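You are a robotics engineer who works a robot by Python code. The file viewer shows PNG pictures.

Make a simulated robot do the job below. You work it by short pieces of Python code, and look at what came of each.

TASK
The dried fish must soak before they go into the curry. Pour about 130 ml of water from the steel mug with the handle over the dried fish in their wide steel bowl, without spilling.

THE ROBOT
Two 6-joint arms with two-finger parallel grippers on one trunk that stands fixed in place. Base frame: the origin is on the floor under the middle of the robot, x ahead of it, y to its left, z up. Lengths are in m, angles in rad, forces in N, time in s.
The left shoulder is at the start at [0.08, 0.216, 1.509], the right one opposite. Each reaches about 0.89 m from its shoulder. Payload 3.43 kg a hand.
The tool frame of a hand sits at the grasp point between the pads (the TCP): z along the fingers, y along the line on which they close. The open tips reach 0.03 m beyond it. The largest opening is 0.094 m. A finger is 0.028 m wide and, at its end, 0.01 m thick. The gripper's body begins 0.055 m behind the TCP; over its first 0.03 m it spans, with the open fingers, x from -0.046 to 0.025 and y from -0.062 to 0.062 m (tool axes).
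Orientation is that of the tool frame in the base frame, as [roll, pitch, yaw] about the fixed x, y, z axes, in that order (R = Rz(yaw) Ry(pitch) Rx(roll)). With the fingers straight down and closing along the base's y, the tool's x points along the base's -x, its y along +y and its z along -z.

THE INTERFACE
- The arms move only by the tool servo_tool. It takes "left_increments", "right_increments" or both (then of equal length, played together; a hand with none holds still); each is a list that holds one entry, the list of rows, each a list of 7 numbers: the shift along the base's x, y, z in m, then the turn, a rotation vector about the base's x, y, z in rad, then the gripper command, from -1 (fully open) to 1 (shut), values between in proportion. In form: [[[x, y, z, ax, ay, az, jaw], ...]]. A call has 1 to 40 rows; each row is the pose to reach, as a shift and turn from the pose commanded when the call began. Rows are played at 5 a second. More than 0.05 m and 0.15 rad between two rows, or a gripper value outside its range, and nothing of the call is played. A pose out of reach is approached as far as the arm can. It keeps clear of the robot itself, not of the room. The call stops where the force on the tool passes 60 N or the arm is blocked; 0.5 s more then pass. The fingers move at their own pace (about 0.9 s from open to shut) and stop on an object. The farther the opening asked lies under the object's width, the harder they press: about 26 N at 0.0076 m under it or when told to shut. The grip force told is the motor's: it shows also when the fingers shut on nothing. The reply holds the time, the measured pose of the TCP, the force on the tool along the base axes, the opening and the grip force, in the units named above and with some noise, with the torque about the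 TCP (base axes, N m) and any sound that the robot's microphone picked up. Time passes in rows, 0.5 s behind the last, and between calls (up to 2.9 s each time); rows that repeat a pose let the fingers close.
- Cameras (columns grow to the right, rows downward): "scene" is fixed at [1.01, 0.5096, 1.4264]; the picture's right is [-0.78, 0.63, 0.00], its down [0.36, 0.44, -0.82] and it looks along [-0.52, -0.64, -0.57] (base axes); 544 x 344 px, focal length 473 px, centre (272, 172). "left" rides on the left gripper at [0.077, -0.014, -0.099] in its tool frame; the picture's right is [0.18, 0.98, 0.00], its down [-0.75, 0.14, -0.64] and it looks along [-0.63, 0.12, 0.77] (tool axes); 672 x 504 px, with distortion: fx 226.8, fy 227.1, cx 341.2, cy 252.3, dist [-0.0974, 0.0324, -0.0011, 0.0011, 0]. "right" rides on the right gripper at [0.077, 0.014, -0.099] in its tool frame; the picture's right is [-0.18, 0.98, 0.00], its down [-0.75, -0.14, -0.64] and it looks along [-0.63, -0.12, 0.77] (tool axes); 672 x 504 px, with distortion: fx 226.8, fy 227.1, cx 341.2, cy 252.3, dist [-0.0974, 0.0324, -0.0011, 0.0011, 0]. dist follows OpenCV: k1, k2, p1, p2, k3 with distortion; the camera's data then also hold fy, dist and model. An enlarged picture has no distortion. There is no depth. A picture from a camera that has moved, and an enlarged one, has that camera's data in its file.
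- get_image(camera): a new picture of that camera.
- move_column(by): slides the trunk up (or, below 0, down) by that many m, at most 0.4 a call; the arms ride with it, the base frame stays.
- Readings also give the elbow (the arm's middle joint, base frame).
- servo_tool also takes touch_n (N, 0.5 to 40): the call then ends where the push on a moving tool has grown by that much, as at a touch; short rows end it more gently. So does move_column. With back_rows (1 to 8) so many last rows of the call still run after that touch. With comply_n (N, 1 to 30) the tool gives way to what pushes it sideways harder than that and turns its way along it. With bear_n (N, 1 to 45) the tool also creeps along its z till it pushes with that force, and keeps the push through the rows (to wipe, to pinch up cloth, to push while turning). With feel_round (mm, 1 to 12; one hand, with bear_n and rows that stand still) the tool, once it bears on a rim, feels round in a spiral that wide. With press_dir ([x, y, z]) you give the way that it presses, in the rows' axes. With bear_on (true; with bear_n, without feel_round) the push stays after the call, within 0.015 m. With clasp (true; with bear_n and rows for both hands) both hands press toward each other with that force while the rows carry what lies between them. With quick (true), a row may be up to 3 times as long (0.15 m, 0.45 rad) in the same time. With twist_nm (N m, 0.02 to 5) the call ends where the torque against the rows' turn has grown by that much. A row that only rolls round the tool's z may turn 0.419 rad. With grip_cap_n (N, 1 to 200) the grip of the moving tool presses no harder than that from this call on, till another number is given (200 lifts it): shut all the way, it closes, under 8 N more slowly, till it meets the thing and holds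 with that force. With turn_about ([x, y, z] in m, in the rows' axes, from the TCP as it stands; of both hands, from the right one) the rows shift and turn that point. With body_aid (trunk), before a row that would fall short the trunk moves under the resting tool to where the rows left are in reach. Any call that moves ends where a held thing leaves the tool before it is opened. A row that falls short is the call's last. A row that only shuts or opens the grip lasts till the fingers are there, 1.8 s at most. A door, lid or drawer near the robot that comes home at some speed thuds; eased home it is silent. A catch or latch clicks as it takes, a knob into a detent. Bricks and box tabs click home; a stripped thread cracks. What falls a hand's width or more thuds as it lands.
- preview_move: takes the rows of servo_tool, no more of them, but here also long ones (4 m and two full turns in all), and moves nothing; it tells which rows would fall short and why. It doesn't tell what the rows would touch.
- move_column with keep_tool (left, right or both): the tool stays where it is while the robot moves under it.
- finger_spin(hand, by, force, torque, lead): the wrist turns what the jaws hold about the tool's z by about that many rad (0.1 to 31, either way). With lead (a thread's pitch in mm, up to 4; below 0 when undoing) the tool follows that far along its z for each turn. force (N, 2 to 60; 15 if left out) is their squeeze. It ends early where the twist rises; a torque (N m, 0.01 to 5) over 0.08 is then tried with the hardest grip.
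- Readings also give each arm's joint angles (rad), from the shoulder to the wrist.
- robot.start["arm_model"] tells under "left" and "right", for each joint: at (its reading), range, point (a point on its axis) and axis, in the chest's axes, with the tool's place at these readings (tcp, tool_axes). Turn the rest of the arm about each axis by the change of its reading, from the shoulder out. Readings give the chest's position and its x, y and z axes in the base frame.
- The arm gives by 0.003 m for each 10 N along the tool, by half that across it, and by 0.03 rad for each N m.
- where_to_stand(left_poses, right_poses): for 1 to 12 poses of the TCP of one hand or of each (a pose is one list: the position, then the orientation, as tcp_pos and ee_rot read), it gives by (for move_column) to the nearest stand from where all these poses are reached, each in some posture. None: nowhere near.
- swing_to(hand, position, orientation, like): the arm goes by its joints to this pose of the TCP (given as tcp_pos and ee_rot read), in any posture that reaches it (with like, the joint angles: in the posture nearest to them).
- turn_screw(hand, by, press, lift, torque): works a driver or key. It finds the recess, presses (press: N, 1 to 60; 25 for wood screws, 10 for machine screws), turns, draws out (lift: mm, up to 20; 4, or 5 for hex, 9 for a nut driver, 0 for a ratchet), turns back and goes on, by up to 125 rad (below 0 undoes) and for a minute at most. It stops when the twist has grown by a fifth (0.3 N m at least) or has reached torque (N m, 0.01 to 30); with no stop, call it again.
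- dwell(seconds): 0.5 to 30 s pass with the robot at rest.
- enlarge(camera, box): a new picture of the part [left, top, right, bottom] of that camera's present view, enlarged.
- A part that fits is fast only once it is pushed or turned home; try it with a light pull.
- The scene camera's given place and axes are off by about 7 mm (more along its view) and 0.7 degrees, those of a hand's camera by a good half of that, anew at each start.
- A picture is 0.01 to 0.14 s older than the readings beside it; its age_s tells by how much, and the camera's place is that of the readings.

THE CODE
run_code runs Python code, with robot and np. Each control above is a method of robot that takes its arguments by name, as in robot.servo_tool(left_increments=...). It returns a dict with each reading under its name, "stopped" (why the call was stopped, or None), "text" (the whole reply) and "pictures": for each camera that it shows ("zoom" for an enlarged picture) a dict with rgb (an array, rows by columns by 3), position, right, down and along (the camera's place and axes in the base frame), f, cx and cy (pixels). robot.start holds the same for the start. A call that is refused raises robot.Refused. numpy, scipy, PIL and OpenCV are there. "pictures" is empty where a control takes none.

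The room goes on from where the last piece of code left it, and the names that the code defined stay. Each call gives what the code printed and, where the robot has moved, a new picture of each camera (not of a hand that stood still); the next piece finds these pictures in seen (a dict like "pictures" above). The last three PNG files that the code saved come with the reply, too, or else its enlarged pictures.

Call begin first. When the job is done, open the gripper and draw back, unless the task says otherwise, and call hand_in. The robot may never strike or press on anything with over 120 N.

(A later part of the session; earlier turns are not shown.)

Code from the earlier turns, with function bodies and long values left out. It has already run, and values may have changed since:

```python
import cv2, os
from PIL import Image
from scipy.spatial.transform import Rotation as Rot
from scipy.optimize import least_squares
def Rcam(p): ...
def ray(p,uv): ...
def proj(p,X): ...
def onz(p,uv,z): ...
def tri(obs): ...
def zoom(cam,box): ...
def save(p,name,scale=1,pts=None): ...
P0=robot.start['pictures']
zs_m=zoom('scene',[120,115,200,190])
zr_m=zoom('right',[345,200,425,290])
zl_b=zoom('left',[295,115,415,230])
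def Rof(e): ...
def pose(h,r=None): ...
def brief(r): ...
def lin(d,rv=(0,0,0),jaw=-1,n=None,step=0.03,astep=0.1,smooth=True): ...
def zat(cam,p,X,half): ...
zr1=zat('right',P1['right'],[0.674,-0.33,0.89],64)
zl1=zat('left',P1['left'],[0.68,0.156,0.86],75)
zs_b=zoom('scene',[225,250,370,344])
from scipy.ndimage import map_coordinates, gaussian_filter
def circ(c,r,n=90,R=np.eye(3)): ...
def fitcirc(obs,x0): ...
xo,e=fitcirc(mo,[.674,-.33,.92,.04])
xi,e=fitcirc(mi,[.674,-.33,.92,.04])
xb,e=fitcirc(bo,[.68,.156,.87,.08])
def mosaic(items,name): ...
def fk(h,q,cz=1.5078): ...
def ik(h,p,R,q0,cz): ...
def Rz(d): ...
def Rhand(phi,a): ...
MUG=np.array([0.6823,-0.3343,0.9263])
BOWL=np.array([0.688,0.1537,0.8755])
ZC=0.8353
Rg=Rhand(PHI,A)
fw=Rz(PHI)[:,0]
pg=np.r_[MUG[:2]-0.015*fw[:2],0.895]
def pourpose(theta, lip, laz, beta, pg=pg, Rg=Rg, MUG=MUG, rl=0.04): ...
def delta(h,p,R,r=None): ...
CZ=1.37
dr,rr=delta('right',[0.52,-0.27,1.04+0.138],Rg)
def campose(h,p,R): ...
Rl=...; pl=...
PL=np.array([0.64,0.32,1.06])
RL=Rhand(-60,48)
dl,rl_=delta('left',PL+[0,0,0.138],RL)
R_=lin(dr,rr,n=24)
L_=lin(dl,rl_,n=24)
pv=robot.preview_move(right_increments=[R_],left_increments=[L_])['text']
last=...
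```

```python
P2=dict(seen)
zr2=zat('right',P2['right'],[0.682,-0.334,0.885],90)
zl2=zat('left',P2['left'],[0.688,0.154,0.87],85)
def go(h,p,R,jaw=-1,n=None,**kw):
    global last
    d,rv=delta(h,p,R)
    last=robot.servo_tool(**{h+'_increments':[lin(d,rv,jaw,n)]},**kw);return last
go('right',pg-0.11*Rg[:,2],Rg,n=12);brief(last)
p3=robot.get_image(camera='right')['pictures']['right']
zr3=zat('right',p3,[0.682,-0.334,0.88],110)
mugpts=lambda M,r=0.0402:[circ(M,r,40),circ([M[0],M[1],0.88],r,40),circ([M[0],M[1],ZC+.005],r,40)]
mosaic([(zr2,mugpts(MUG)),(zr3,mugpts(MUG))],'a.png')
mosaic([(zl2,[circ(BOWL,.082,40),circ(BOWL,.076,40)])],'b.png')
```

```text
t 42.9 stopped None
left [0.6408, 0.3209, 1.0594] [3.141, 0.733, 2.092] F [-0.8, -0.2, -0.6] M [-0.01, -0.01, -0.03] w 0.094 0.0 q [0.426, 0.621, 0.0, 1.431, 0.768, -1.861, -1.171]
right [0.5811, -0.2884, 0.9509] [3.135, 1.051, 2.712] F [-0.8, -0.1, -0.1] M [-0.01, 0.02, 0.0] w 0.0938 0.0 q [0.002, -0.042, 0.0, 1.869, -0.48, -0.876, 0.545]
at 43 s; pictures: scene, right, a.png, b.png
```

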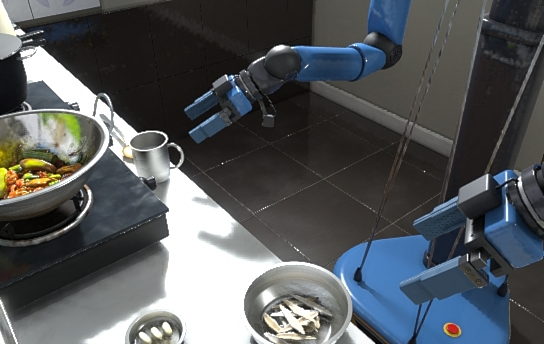

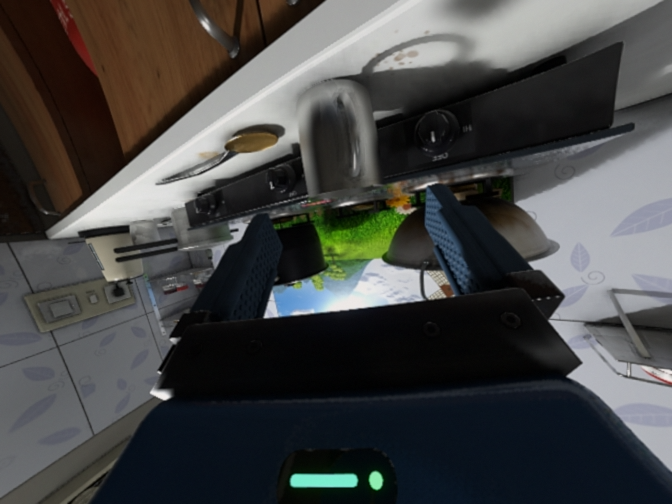

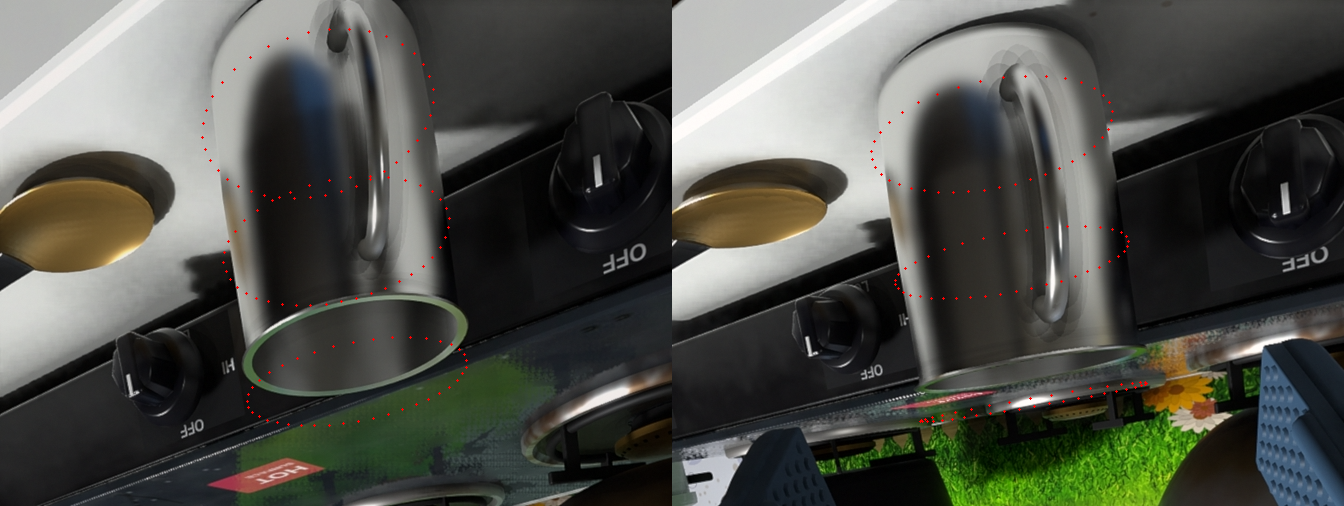

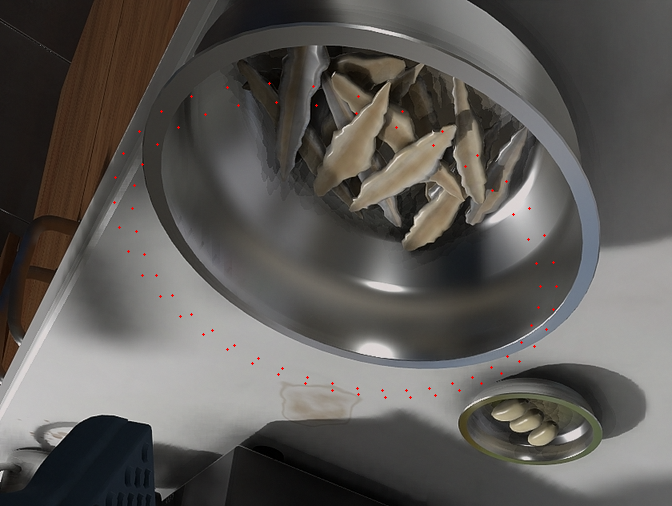

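```python
def edgepts(p,init,w=4,n=72,iters=2):
    g=gaussian_filter(p['rgb'].astype(float),(0.8,0.8,0))
    pts=np.array(init,np.float32)
    for it in range(iters):
        (cx,cy),(a,b),an=cv2.fitEllipse(pts);a/=2;b/=2;an=np.radians(an)
        t=np.linspace(0,2*np.pi,n,endpoint=False);M=np.array([[np.cos(an),-np.sin(an)],[np.sin(an),np.cos(an)]])
        E=np.c_[a*np.cos(t),b*np.sin(t)]@M.T+[cx,cy];N=np.c_[b*np.cos(t),a*np.sin(t)]@M.T;N/=np.linalg.norm(N,axis=1,keepdims=True)
        s=np.arange(-w,w+.01,.25);out=[];off=[]
        for e,nn in zip(E,N):
            if not(5<e[0]<g.shape[1]-5 and 5<e[1]<g.shape[0]-5): continue
            Q=e+s[:,None]*nn
            v=np.stack([map_coordinates(g[...,c],[Q[:,1],Q[:,0]],order=1) for c in range(3)],1)
            d=np.linalg.norm(np.gradient(v,axis=0),axis=1);k=d.argmax()
            if 0<k<len(s)-1 and d[k]>1.0: out.append(Q[k]);off.append(s[k])
        pts=np.array(out,np.float32);w=max(2,w-1.5)
    return pts
def showpts(items,name):
    ims=[]
    for p,uv in items:
        im=p['rgb'].copy()
        for u in uv: cv2.circle(im,(int(round(u[0])),int(round(u[1]))),1,(255,0,0),-1)
        ims.append(np.pad(im,((0,506-im.shape[0]),(0,672-im.shape[1]),(0,0))))
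    while len(ims)%2: ims.append(0*ims[0])
    Image.fromarray(np.vstack([np.hstack(ims[i:i+2]) for i in range(0,len(ims),2)])).save(name)
co=circ(xo[:3],xo[3],12)
MO=[('right',zr_m,edgepts(zr_m,proj(zr_m,co))),('right',zr1,edgepts(zr1,proj(zr1,co))),
    ('right',zr2,edgepts(zr2,[(242,362),(468,326),(385,293),(320,397),(290,315),(430,368),(440,299),(265,388)])),
    ('scene',zs_m,edgepts(zs_m,[(127,130),(228,73),(307,106),(200,166),(160,89),(275,146),(280,82),(145,155)],w=3))]
cb=circ(xb[:3],xb[3],12)
BO=[('left',zl_b,edgepts(zl_b,proj(zl_b,cb))),('left',zl1,edgepts(zl1,proj(zl1,cb))),
    ('left',zl2,edgepts(zl2,[(142,150),(300,23),(599,245),(430,368),(185,62),(500,94),(210,280),(555,335)])),
    ('scene',zs_b,edgepts(zs_b,[(59,200),(260,43),(473,210),(120,92),(400,85),(100,300),(445,296)]))]
showpts([(p,u) for _,p,u in MO],'a.png');showpts([(p,u) for _,p,u in BO],'b.png')
```

```text
at 43 s; pictures: a.png, b.png
```

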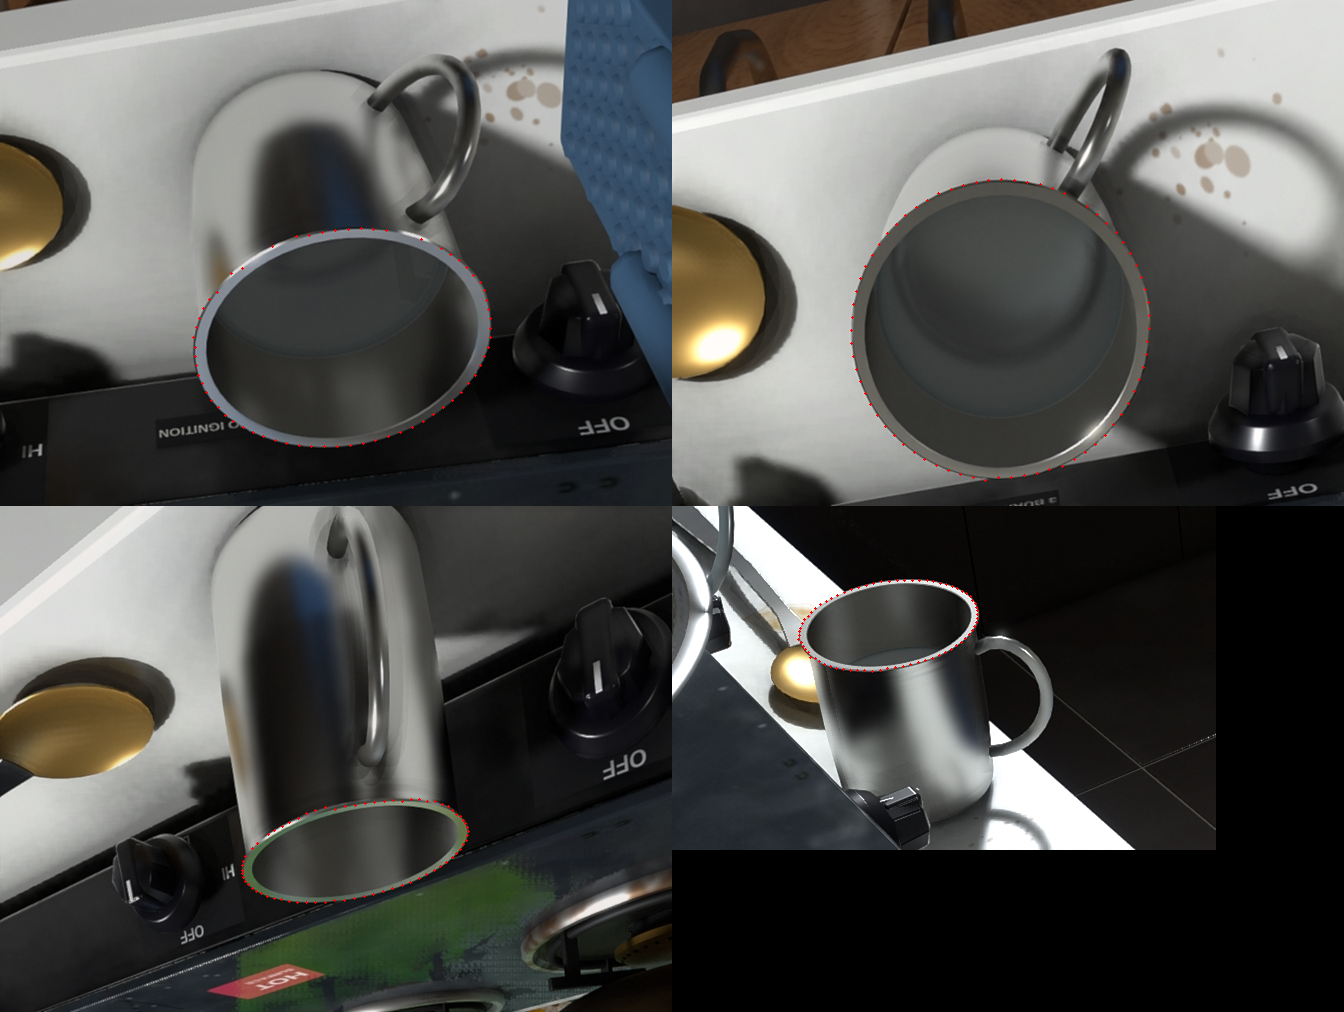

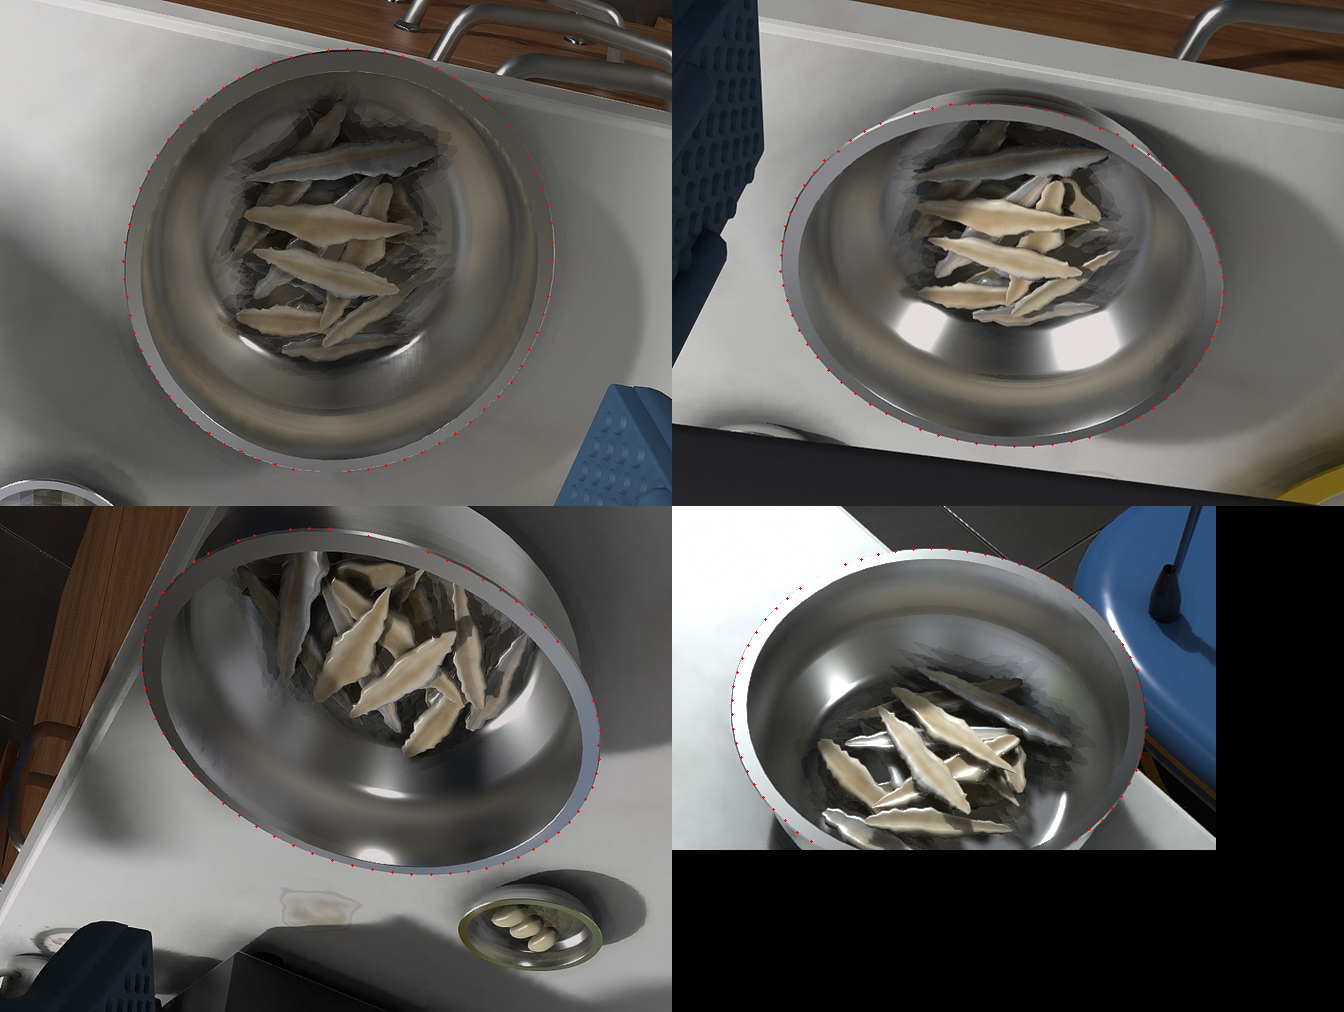

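```python
VW={'zr_m':('right',zr_m),'zr1':('right',zr1),'zr2':('right',zr2),'zr3':('right',zr3),'zl_b':('left',zl_b),'zl1':('left',zl1),'zl2':('left',zl2),'zs_m':('scene',zs_m),'zs_b':('scene',zs_b)}
CIRC={'mug':[('zr_m',MO[0][2]),('zr1',MO[1][2]),('zr2',MO[2][2]),('zs_m',MO[3][2])],
      'bowl':[('zl_b',BO[0][2]),('zl1',BO[1][2]),('zl2',BO[2][2]),('zs_b',BO[3][2])]}
PTS={'knob':[('zr_m',(600,303)),('zr1',(609,351)),('zr2',(600,172)),('zr3',(614,199))],
     'stain':[('zr_m',(548,95)),('zr1',(565,160))],
     'stain2':[('zr_m',(482,54)),('zr1',(494,108))],
     'htop':[('zr_m',(417,213)),('zr1',(398,195)),('zr2',(370,250)),('zr3',(375,308))],
     'hbot':[('zr_m',(377,101)),('zr1',(385,143)),('zr2',(338,38)),('zr3',(338,90))],
     'fish1':[('zl_b',(243,215)),('zl1',(243,205)),('zl2',(389,81)),('zs_b',(219,183))],
     'fish2':[('zl_b',(399,291)),('zl1',(411,273)),('zl2',(351,211)),('zs_b',(297,307))]}
PTS.pop('fish1');PTS.pop('fish2')
def adj(p,m,v=np.zeros(6)):
    R=Rcam(p);U,_,Vt=np.linalg.svd(R);R=U@Vt
    q=dict(p);R2=R@Rot.from_rotvec(m[3:]+v[3:]).as_matrix()
    q['position']=p['position']+R@(m[:3]+v[:3]);q['right'],q['down'],q['along']=R2.T
    return q
def cres(p,uv,c,r,R=np.eye(3)):
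    Q=proj(p,circ(c,r,240,R));Q2=np.roll(Q,-1,0)
    D=np.linalg.norm(uv[:,None]-(Q+Q2)[None]/2,axis=2);k=D.argmin(1)
    t=Q2[k]-Q[k];t/=np.linalg.norm(t,axis=1,keepdims=True);e=uv-Q[k]
    return t[:,0]*e[:,1]-t[:,1]*e[:,0]
def bundle():
    cams=['left','right','scene'];vn=[k for k in VW if VW[k][0]!='scene']
    x0=np.r_[np.zeros(18+6*len(vn)),MUG,.04,BOWL,.082,np.concatenate([tri([(VW[v][1],u) for v,u in o])[0] for o in PTS.values()])]
    def un(x):
        M={c:x[6*i:6*i+6] for i,c in enumerate(cams)};V={k:x[18+6*i:24+6*i] for i,k in enumerate(vn)};o=18+6*len(vn)
        return M,V,{'mug':x[o:o+4],'bowl':x[o+4:o+8]},{k:x[o+8+3*i:o+11+3*i] for i,k in enumerate(PTS)}
    def res(x):
        M,V,C,P=un(x);o=[]
        for c in cams:
            s=(1 if c=='scene' else .57);o+=list(M[c]/(s*np.r_[.005,.005,.008,[.009]*3]))
        for k in vn:o+=list(V[k]/np.r_[[.0007]*3,[.002]*3])
        cam={k:adj(p,M[c],V.get(k,np.zeros(6))) for k,(c,p) in VW.items()}
        for n,ob in CIRC.items():
            for v,uv in ob:o+=list(cres(cam[v],uv,C[n][:3],C[n][3])/1.5)
        for n,ob in PTS.items():
            for v,uv in ob:o+=list((proj(cam[v],P[n])[0]-uv)/(4 if n[0]=='h' else 1.5))
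        return np.array(o)
    s=least_squares(res,x0,x_scale=0.003,loss='soft_l1',f_scale=2,max_nfev=40)
    sd=np.sqrt(np.diag(np.linalg.inv(s.jac.T@s.jac)))
    return un(s.x),un(sd),s.cost
(M,V,C,P),sd,cost=bundle()
print(cost);print(M);print(V);print(C,sd[2]);print(P)
```

```text
65.37286287721044
{'left': array([ 0.0019,  0.0018,  0.01  , -0.0096,  0.001 , -0.005 ]), 'right': array([ 0.0014, -0.0014,  0.0094,  0.0062, -0.0025, -0.0038]), 'scene': array([-0.0058, -0.0007,  0.0015, -0.0024, -0.0133,  0.0087])}
{'zr_m': array([-0.0001, -0.0004, -0.0001,  0.0003, -0.0012, -0.0006]), 'zr1': array([-0.0003,  0.0001,  0.0003, -0.0001, -0.0002,  0.    ]), 'zr2': array([ 0.0002,  0.0002,  0.0002,  0.0003,  0.0005, -0.0004]), 'zr3': array([ 0.0002, -0.0001, -0.0002,  0.0003,  0.0005,  0.0004]), 'zl_b': array([ 0.0002,  0.0008,  0.0003, -0.0009,  0.0003,  0.0002]), 'zl1': array([ 0.0002, -0.0007, -0.0004,  0.0005,  0.0006,  0.0003]), 'zl2': array([-0.0002,  0.    ,  0.0002, -0.0008, -0.0007, -0.0013])}
{'mug': array([ 0.6867, -0.3352,  0.9145,  0.0404]), 'bowl': array([0.7013, 0.158 , 0.867 , 0.0833])} {'mug': array([0.0011, 0.0026, 0.0015, 0.0002]), 'bowl': array([0.0013, 0.0017, 0.003 , 0.0005])}
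{'knob': array([ 0.7187, -0.2526,  0.8769]), 'stain': array([ 0.6759, -0.2554,  0.8232]), 'stain2': array([ 0.6569, -0.2765,  0.8237]), 'htop': array([ 0.6566, -0.311 ,  0.901 ]), 'hbot': array([ 0.656 , -0.3117,  0.8436])}
at 43 s; pictures: none, as the robot has not moved
```

```python
def cor(h,p): return adj(p,M[h])
items=[]
for h in('right','left'):
    p=robot.get_image(camera=h)['pictures'][h]
    z=zoom(h,[220,140,480,335])
    tp,R=pose(h)
    pts=[]
    for sy in(-1,1):
        for x in(-.014,.014):
            pts+=[tp+R@[x,sy*.047,zz] for zz in np.arange(0.03,-0.03,-.005)]
        pts+=[tp+R@[x,sy*.047,.03] for x in np.linspace(-.014,.014,8)]
    im=z['rgb'].copy()
    im=np.clip(255*(im/255.)**0.6,0,255).astype(np.uint8)
    for u in proj(z,pts):cv2.circle(im,tuple(int(round(a)) for a in u),1,(255,0,0),-1)
    for u in proj(cor(h,z),pts):cv2.circle(im,tuple(int(round(a)) for a in u),1,(255,255,0),-1)
    items.append(im)
Image.fromarray(np.hstack(items)).save('a.png')
```

```text
at 43 s; pictures: a.png
```

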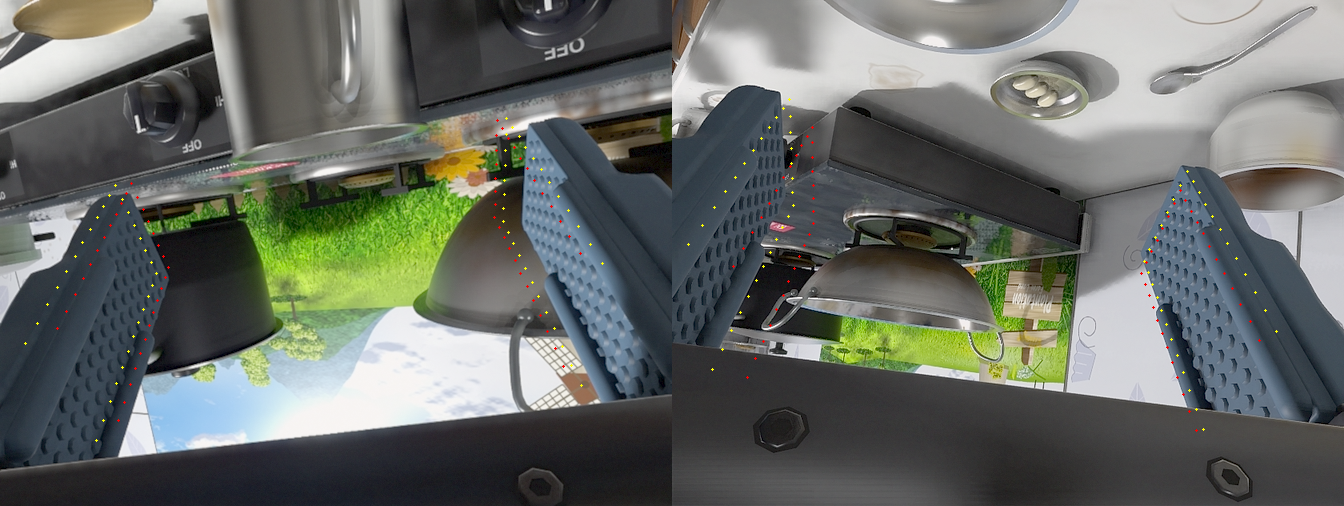

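```python
FING={}
for h,uv in(('right',[(130,195),(169,275),(528,124),(524,220)]),('left',[(108,93),(114,192),(512,167),(472,258)])):
    z=zoom(h,[220,140,480,335]);tp,R=pose(h)
    FING[h]=(z,tp,R,np.array(uv,float))
def bundle():
    cams=['left','right','scene'];vn=[k for k in VW if VW[k][0]!='scene']
    x0=np.r_[np.zeros(18+6*len(vn)),MUG,.04,BOWL,.082,np.concatenate([tri([(VW[v][1],u) for v,u in o])[0] for o in PTS.values()]),.014,-.014,.047,.03]
    def un(x):
        M={c:x[6*i:6*i+6] for i,c in enumerate(cams)};V={k:x[18+6*i:24+6*i] for i,k in enumerate(vn)};o=18+6*len(vn)
        return M,V,{'mug':x[o:o+4],'bowl':x[o+4:o+8],'f':x[-4:]},{k:x[o+8+3*i:o+11+3*i] for i,k in enumerate(PTS)}
    def res(x):
        M,V,C,P=un(x);o=[]
        for c in cams:
            s=(1 if c=='scene' else .57);o+=list(M[c]/(s*np.r_[.005,.005,.012,[.009]*3]))
        for k in vn:o+=list(V[k]/np.r_[[.0007]*3,[.002]*3])
        cam={k:adj(p,M[c],V.get(k,np.zeros(6))) for k,(c,p) in VW.items()}
        for n,ob in CIRC.items():
            for v,uv in ob:o+=list(cres(cam[v],uv,C[n][:3],C[n][3])/1.5)
        for n,ob in PTS.items():
            for v,uv in ob:o+=list((proj(cam[v],P[n])[0]-uv)/(4 if n[0]=='h' else 1.5))
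        f=C['f'];o+=list((f-[.014,-.014,.047,.03])/[.002,.002,.0007,.002])
        for h,(z,tp,R,uv) in FING.items():
            X=[tp+R@[a,b,f[3]] for b in(-f[2],f[2]) for a in f[:2]]
            o+=list(((proj(adj(z,M[h]),X)-uv)/3).ravel())
        return np.array(o)
    s=least_squares(res,x0,x_scale=0.003,loss='soft_l1',f_scale=2,max_nfev=40)
    sd=np.sqrt(np.diag(np.linalg.inv(s.jac.T@s.jac)))
    return un(s.x),un(sd),s.cost
(M,V,C,P),sd,cost=bundle()
print(cost);print(M);print(C,sd[2]);print(P)
MUG=C['mug'][:3].copy();BOWL=C['bowl'][:3].copy();ZC=(P['stain'][2]+P['stain2'][2])/2
cam={k:adj(p,M[c],V.get(k,np.zeros(6))) for k,(c,p) in VW.items()}
mp=[circ(MUG,C['mug'][3],40),circ([*MUG[:2],.87],.0395,40),circ([*MUG[:2],ZC+.006],.0395,40)]
mosaic([(cam['zr2'],mp),(cam['zr3'],mp),(cam['zs_m'],mp)],'a.png')
print('edge',onz(cam['zr1'],[(0,117),(330,42),(520,0)],ZC))
```

```text
68.26806712498531
{'left': array([ 0.0029,  0.0035,  0.0105, -0.0098,  0.001 , -0.0056]), 'right': array([-0.0028, -0.0024,  0.0097,  0.0062, -0.0034, -0.0028]), 'scene': array([-0.0044, -0.0007,  0.0016, -0.002 , -0.0156,  0.0076])}
{'mug': array([ 0.6861, -0.3394,  0.9124,  0.0406]), 'bowl': array([0.7021, 0.1591, 0.8692, 0.083 ]), 'f': array([ 0.0133, -0.0129,  0.0475,  0.0294])} {'mug': array([0.0009, 0.0008, 0.0009, 0.0001]), 'bowl': array([0.0009, 0.0008, 0.0015, 0.0004]), 'f': array([0.0009, 0.0011, 0.0005, 0.0014])}
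{'knob': array([ 0.7183, -0.2564,  0.8748]), 'stain': array([ 0.6755, -0.2592,  0.8208]), 'stain2': array([ 0.6564, -0.2804,  0.8212]), 'htop': array([ 0.6559, -0.315 ,  0.899 ]), 'hbot': array([ 0.6554, -0.3157,  0.8413])}
edge [[ 0.6306 -0.4334  0.821 ]
 [ 0.6296 -0.3279  0.821 ]
 [ 0.6294 -0.2706  0.821 ]]
at 43 s; pictures: a.png
```

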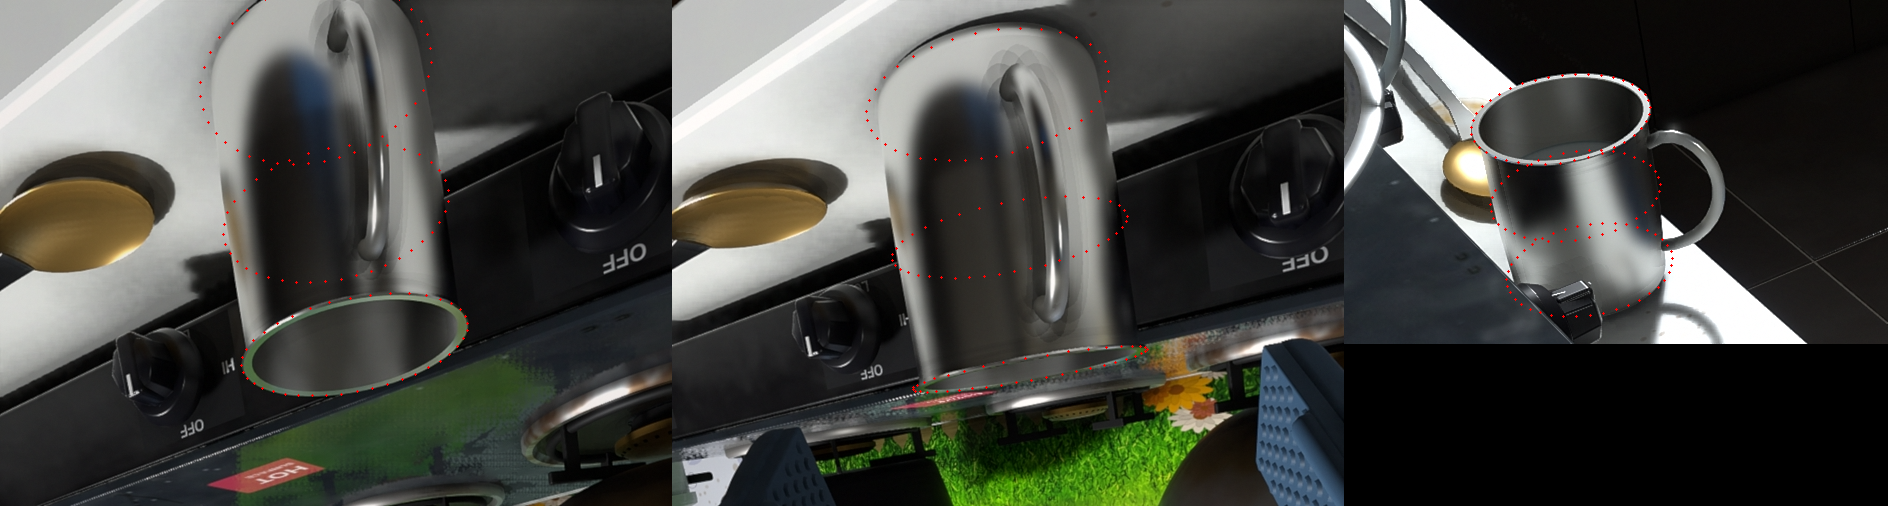

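```python
hd=np.r_[(P['htop']+P['hbot'])[:2]/2-MUG[:2],0];hd/=np.linalg.norm(hd);hn=np.cross([0,0,1],hd)
print('handle az',np.degrees(np.arctan2(hd[1],hd[0])))
def onplane(p,uv,p0,n):
    v=ray(p,uv);t=((p0-p['position'])@n)/(v@n);return p['position']+v*t[:,None]
HX=onplane(cam['zs_m'],[(330,129),(355,142),(372,163),(381,195),(375,222),(355,241),(330,250)],MUG,hn)
print(np.c_[(HX-MUG)@hd,HX[:,2]])
# wall silhouette: distance of ray from the axis
def sil(p,uv):
    o=[]
    for v in ray(p,uv):
        d=MUG[:2]-p['position'][:2];t=d@v[:2]/(v[:2]@v[:2]);X=p['position']+t*v
        o.append((round(np.linalg.norm(X[:2]-MUG[:2]),4),round(X[2],4)))
    return np.array(o)
print(sil(cam['zr3'],[(206,105),(215,170),(227,240),(243,340),(431,110),(445,200),(459,300)]))
print(sil(cam['zr2'],[(211,80),(220,160),(232,260),(428,70),(440,170),(450,270)]))
ci=circ(xi[:3],xi[3],12)
for k,p in(('zr_m',zr_m),('zr1',zr1)):
    uv=edgepts(p,proj(p,ci),w=3);X=onz(cam[k],uv,MUG[2]);print('inner r',np.median(np.linalg.norm(X[:,:2]-MUG[:2],axis=1)))
for p,uv in ((cam['zr_m'],[(300,358),(220,325),(430,305)]),(cam['zr1'],[(330,417),(440,345)])):
    for u in uv:
        zz=np.linspace(.80,MUG[2],600)
        d=[np.linalg.norm(onz(p,[u],z)[0,:2]-MUG[:2])-.0368 for z in zz]
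        print(u,[round(zz[i],4) for i in range(599) if d[i]*d[i+1]<0])
pg=np.r_[MUG[:2]-0.015*fw[:2],0.882]
print('handle in tool frame');print((HX-pg)@Rg)
print('rim min z tool',((circ(MUG,.0406)-pg)@Rg)[:,2].min())
print('knob in tool',(P['knob']-pg)@Rg)
print('stove top edge',tri([(cam['zr2'],(449,245)),(cam['zr3'],(466,315))]))
im=cam['zr1']['rgb'];Image.fromarray(cv2.resize(np.clip((im[170:490,170:490].astype(float)-40)*4,0,255).astype(np.uint8),None,fx=3,fy=3,interpolation=cv2.INTER_CUBIC)).save('a.png')
```

```text
handle az 141.78744502714048
[[0.0515 0.9051]
 [0.0622 0.8978]
 [0.0687 0.8861]
 [0.0708 0.8681]
 [0.0661 0.8527]
 [0.0551 0.8419]
 [0.0423 0.8369]]
[[0.0351 0.8229]
 [0.036  0.8425]
 [0.0362 0.8643]
 [0.0368 0.8966]
 [0.0364 0.8374]
 [0.0371 0.8646]
 [0.0375 0.896 ]]
[[0.035  0.8209]
 [0.0363 0.8455]
 [0.0378 0.8773]
 [0.0379 0.833 ]
 [0.0377 0.8633]
 [0.037  0.8944]]
inner r 0.037234577087351735
inner r 0.037054571728878605
(300, 358) [np.float64(0.8777)]
(220, 325) [np.float64(0.8785)]
(430, 305) [np.float64(0.8785)]
(330, 417) [np.float64(0.8773)]
(440, 345) [np.float64(0.8798)]
handle in tool frame
[[-0.0025  0.0127 -0.0418]
 [ 0.009   0.0153 -0.0471]
 [ 0.0223  0.0169 -0.0467]
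 [ 0.0389  0.0174 -0.0395]
 [ 0.0499  0.0162 -0.0278]
 [ 0.0539  0.0135 -0.0132]
 [ 0.052   0.0104 -0.    ]]
rim min z tool -0.03739015558168268
knob in tool [0.0009 0.0889 0.0129]
stove top edge (array([ 0.6557, -0.2891,  0.9075]), [0.0006526101637566961, 0.0006526101637566921])
at 43 s; pictures: a.png
```

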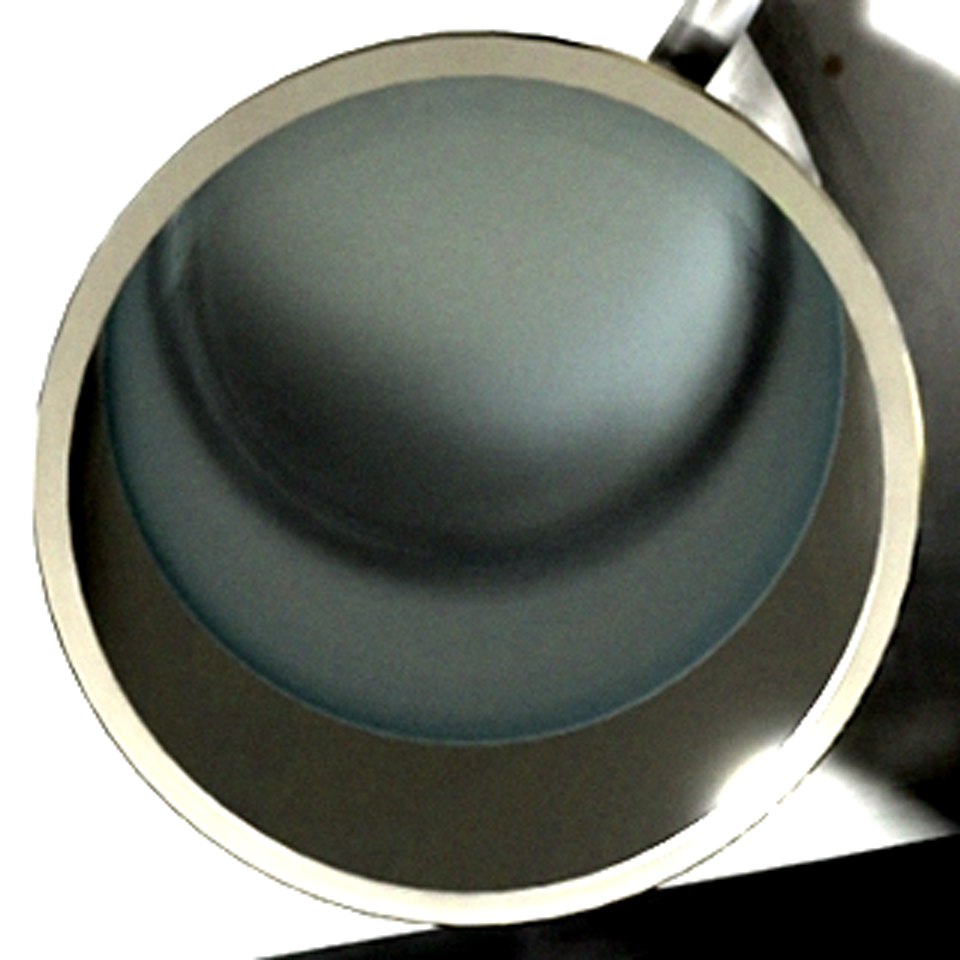

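```python
W1=(np.array([(103,350),(130,520),(250,672),(470,745),(700,672),(820,510),(845,370)])+.5)/3-.5+170
def waterfit(obs,c,z0):
    def res(x):
        return np.concatenate([np.linalg.norm(onz(p,uv,x[0])[:,:2]-c[:2],axis=1)-x[1] for p,uv in obs])
    s=least_squares(res,[z0,.0355]);return s.x,s.fun
print(waterfit([(cam['zr1'],W1),(cam['zr_m'],[(300,358),(220,325),(430,305)])],MUG,.88))
go('right',pg-0.11*Rg[:,2],Rg,n=4)
last=robot.dwell(seconds=20);print(last['right_mean force'])
go('right',pg-0.04*Rg[:,2],Rg,n=12,touch_n=4);brief(last)
print(pg-0.04*Rg[:,2],delta('right',pg-0.04*Rg[:,2],Rg))
z=zoom('right',[220,60,480,300]);zs=zoom('scene',[110,80,250,200])
```

```text
(array([0.8782, 0.0369]), array([-0.0006, -0.0002, -0.0002, -0.0001,  0.0007,  0.0005, -0.    , -0.0004,  0.0001,  0.0002]))
[0.02, 0.02, -0.03]
t 67.8 stopped None
left [0.6408, 0.3209, 1.0593] [3.141, 0.733, 2.092] F [-0.3, -0.7, -0.1] M [0.0, 0.03, 0.0] w 0.094 0.1 q [0.426, 0.621, 0.0, 1.431, 0.768, -1.861, -1.171]
right [0.642, -0.3179, 0.8995] [-3.138, 1.043, 2.721] F [-0.3, -0.8, -0.1] M [-0.02, 0.0, -0.02] w 0.0938 0.1 q [0.073, 0.122, 0.0, 1.525, -0.483, -0.691, 0.564]
[ 0.6408 -0.3192  0.902 ] (array([-0.0012, -0.0013,  0.0025]), array([-0.0001, -0.0046,  0.0048]))
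at 68 s; pictures: scene, right, 040_zoom.png, 041_zoom.png
```

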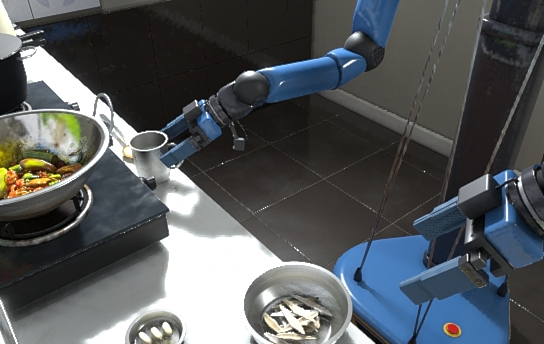

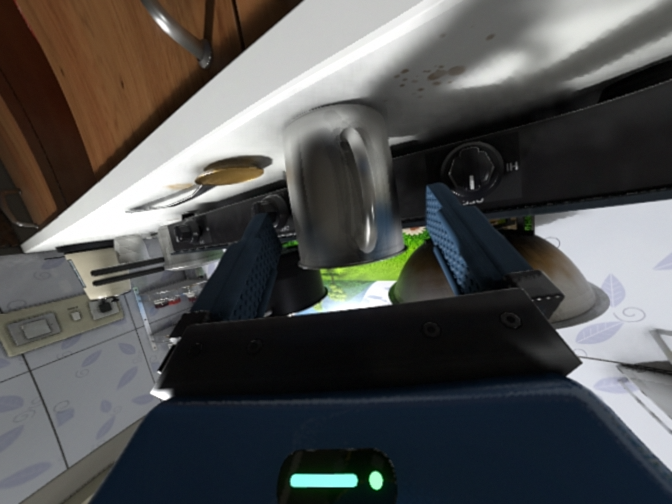

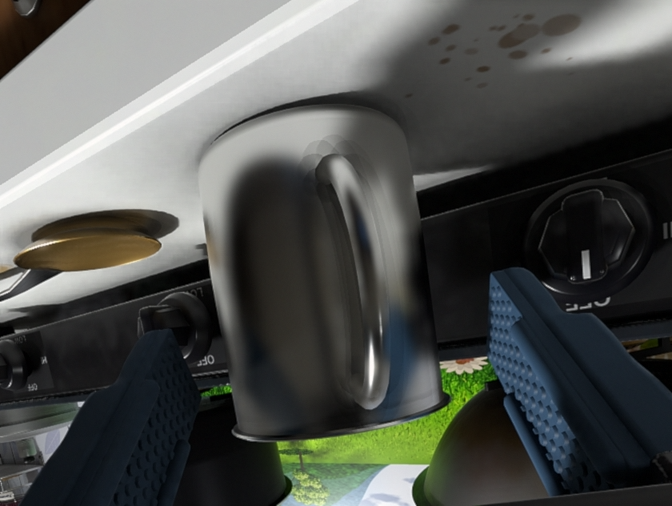

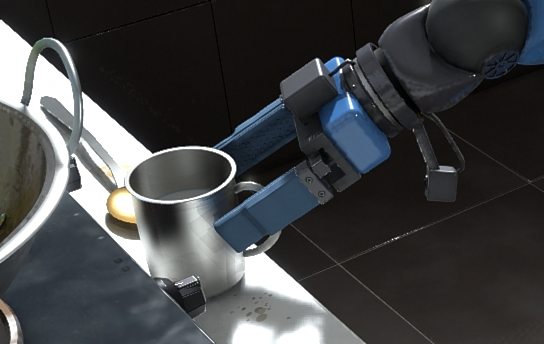

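```python
zc_=cor('right',z)
s_=sil(zc_,[(206,230),(219,320),(230,390),(420,200),(432,300),(440,370)]);print(s_)
go('right',pg,Rg,n=10,touch_n=4);brief(last)
print(pg,delta('right',pg,Rg))
z=zoom('right',[220,100,480,330]);zs=zoom('scene',[110,100,230,200])
```

```text
[[0.0362 0.8429]
 [0.0374 0.8727]
 [0.0382 0.8971]
 [0.0371 0.8451]
 [0.0373 0.8775]
 [0.0373 0.9014]]
t 70.2 stopped None
left [0.6408, 0.3209, 1.0593] [3.141, 0.733, 2.092] F [-0.7, -0.3, 0.1] M [-0.03, -0.01, 0.02] w 0.094 0.1 q [0.426, 0.621, 0.0, 1.431, 0.768, -1.861, -1.171]
right [0.6708, -0.3339, 0.8837] [-3.138, 1.043, 2.724] F [0.2, -0.5, 0.0] M [0.0, 0.02, -0.03] w 0.0938 0.1 q [0.106, 0.218, 0.0, 1.347, -0.494, -0.604, 0.579]
[ 0.6724 -0.3333  0.882 ] (array([ 0.0016,  0.0006, -0.0017]), array([-0.0001, -0.0046,  0.0018]))
at 70 s; pictures: scene, right, 044_zoom.png, 045_zoom.png
```

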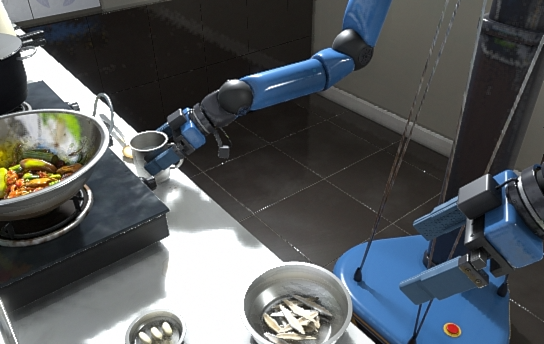

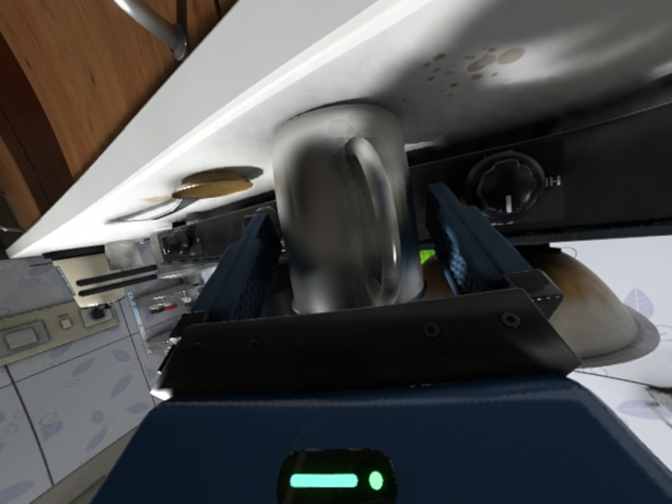

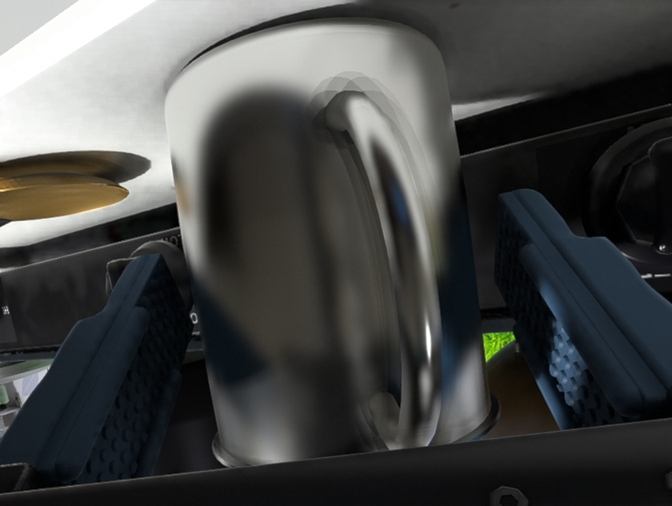

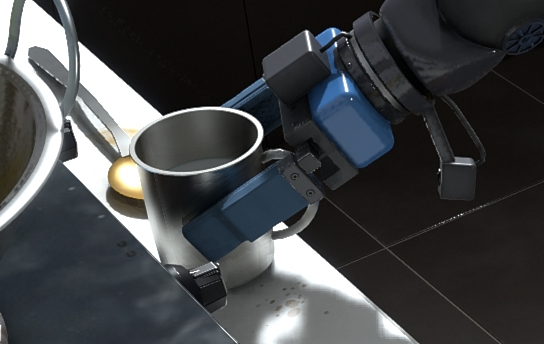

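```python
last=robot.servo_tool(right_increments=[lin(0.003*Rg[:,2]+[0,0.0005,0],n=3)],touch_n=4);brief(last)
rows=[[0]*6+[j] for j in list(np.linspace(-0.9,-0.3,10))+[0,1,1]]
last=robot.servo_tool(right_increments=[rows]);brief(last)
last=robot.dwell(seconds=2);brief(last);print(last['right_mean force'])
PG,RG=pose('right')
z=zoom('right',[220,100,480,330]);zs=zoom('scene',[110,100,230,200]);zg_ref=z
```

```text
t 71.2 stopped None
left [0.6409, 0.3209, 1.0593] [3.141, 0.733, 2.092] F [0.3, -0.6, 0.6] M [0.02, 0.0, -0.02] w 0.094 0.1 q [0.426, 0.621, 0.0, 1.431, 0.768, -1.861, -1.171]
right [0.6749, -0.3338, 0.8816] [-3.138, 1.043, 2.724] F [0.0, -0.6, -0.2] M [-0.01, 0.0, 0.01] w 0.0938 0.1 q [0.105, 0.227, 0.0, 1.332, -0.503, -0.597, 0.588]
t 74.7 stopped None
left [0.6406, 0.3209, 1.0594] [3.141, 0.733, 2.092] F [0.0, 0.1, -0.8] M [0.0, 0.03, 0.01] w 0.094 0.0 q [0.426, 0.621, 0.0, 1.431, 0.768, -1.861, -1.171]
right [0.6752, -0.3346, 0.8812] [-3.132, 1.052, 2.73] F [-0.4, -1.1, 0.9] M [0.03, -0.01, -0.01] w 0.0763 25.8 q [0.105, 0.227, 0.0, 1.325, -0.515, -0.585, 0.597]
t 76.7 stopped None
left [0.6406, 0.3209, 1.0595] [3.141, 0.733, 2.092] F [-0.8, -0.4, -0.9] M [0.0, 0.0, 0.01] w 0.094 0.2 q [0.426, 0.621, 0.0, 1.431, 0.768, -1.861, -1.171]
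right [0.6753, -0.3346, 0.8812] [-3.132, 1.052, 2.73] F [-0.7, -1.3, 0.8] M [-0.01, -0.04, 0.0] w 0.0763 26.0 q [0.105, 0.227, 0.0, 1.325, -0.517, -0.585, 0.599]
[-0.25, -0.57, 1.14]
at 77 s; pictures: scene, right, 050_zoom.png, 051_zoom.png
```

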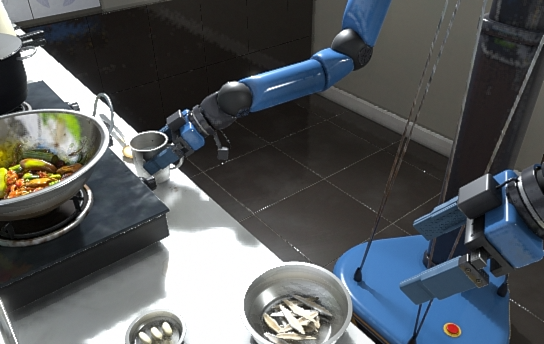

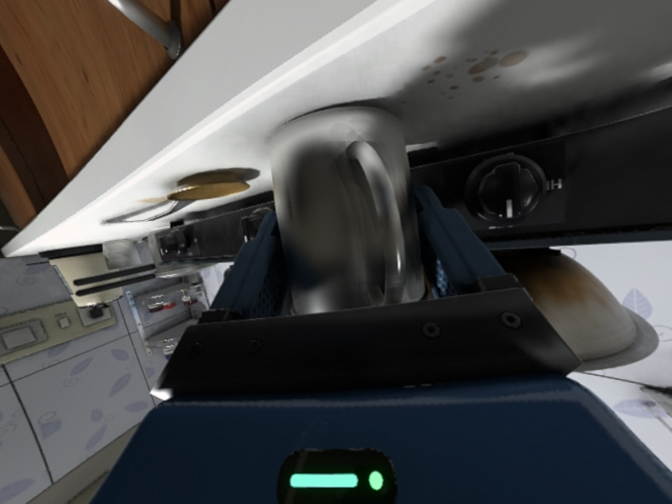

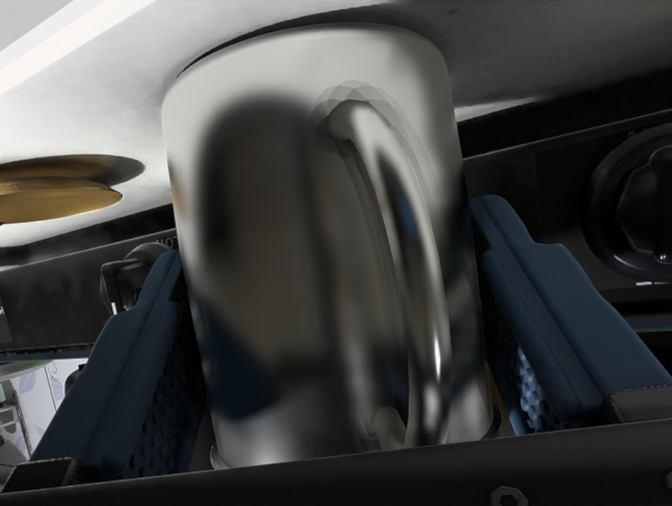

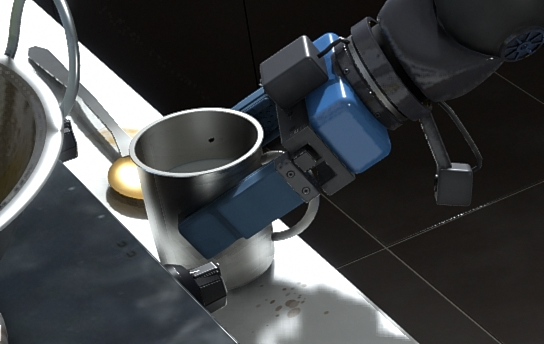

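```python
last=robot.servo_tool(right_increments=[lin([-0.012,0.002,0.08],jaw=1,n=20)]);brief(last)
last=robot.dwell(seconds=2)
last=robot.dwell(seconds=30);print(last['right_mean force']);brief(last)
z=zoom('right',[220,100,480,330]);zs=zoom('scene',[100,70,230,180])
Image.fromarray(np.hstack([zg_ref['rgb'],z['rgb'],(zg_ref['rgb']//2+z['rgb']//2)])).save('a.png');save(zs,'b.png')
```

```text
t 81.4 stopped None
left [0.6412, 0.3207, 1.0591] [3.141, 0.733, 2.092] F [-0.7, -0.4, 0.2] M [0.0, 0.01, 0.0] w 0.094 0.0 q [0.426, 0.621, 0.0, 1.431, 0.768, -1.861, -1.171]
right [0.6623, -0.3323, 0.9604] [-3.138, 1.051, 2.728] F [-0.3, 0.0, -2.9] M [0.0, 0.06, 0.04] w 0.0816 25.9 q [0.105, 0.187, 0.0, 1.632, -0.374, -0.827, 0.417]
[0.04, -0.02, -3.33]
t 113.4 stopped None
left [0.6412, 0.3207, 1.0591] [3.141, 0.733, 2.092] F [-0.7, -0.2, 1.1] M [-0.03, -0.01, -0.02] w 0.094 0.2 q [0.426, 0.621, 0.0, 1.431, 0.768, -1.861, -1.171]
right [0.6623, -0.3322, 0.9604] [-3.138, 1.052, 2.728] F [0.4, 0.4, -2.8] M [0.02, 0.02, -0.03] w 0.0816 25.8 q [0.105, 0.187, 0.0, 1.632, -0.374, -0.826, 0.417]
at 113 s; pictures: scene, right, b.png
```

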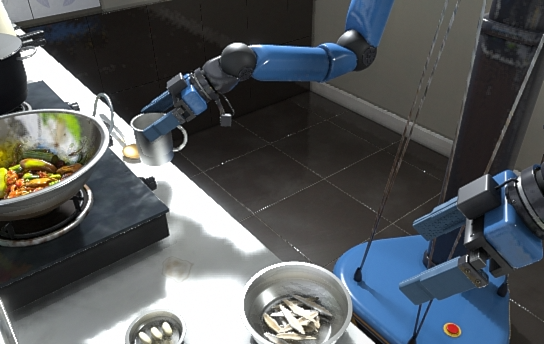

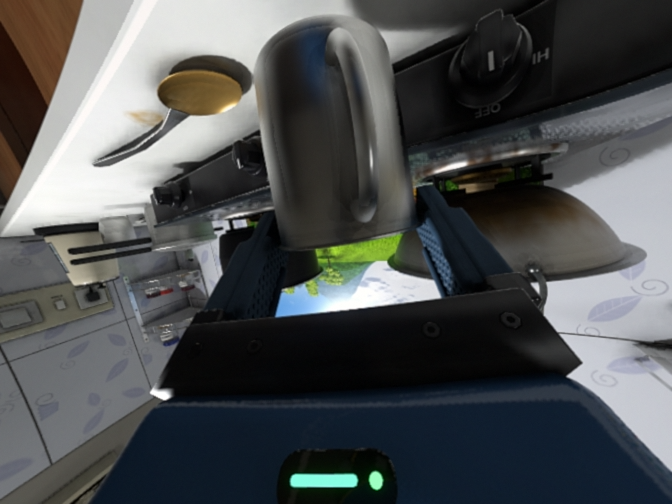

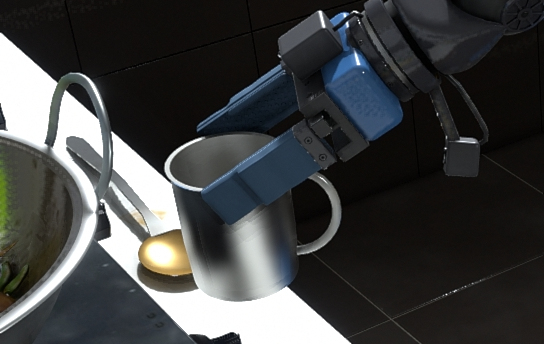

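```python
za=zoom('right',[200,0,480,290]);zb=zoom('scene',[115,90,205,175])
pl_=robot.get_image(camera='left')['pictures']['left']
zc2=zat('left',cor('left',pl_),[0.674,-0.337,0.93],56)
save(za,'a.png',1.5);save(zb,'b.png',2);save(zc2,'c.png')
```

```text
at 113 s; pictures: a.png, b.png, c.png
```

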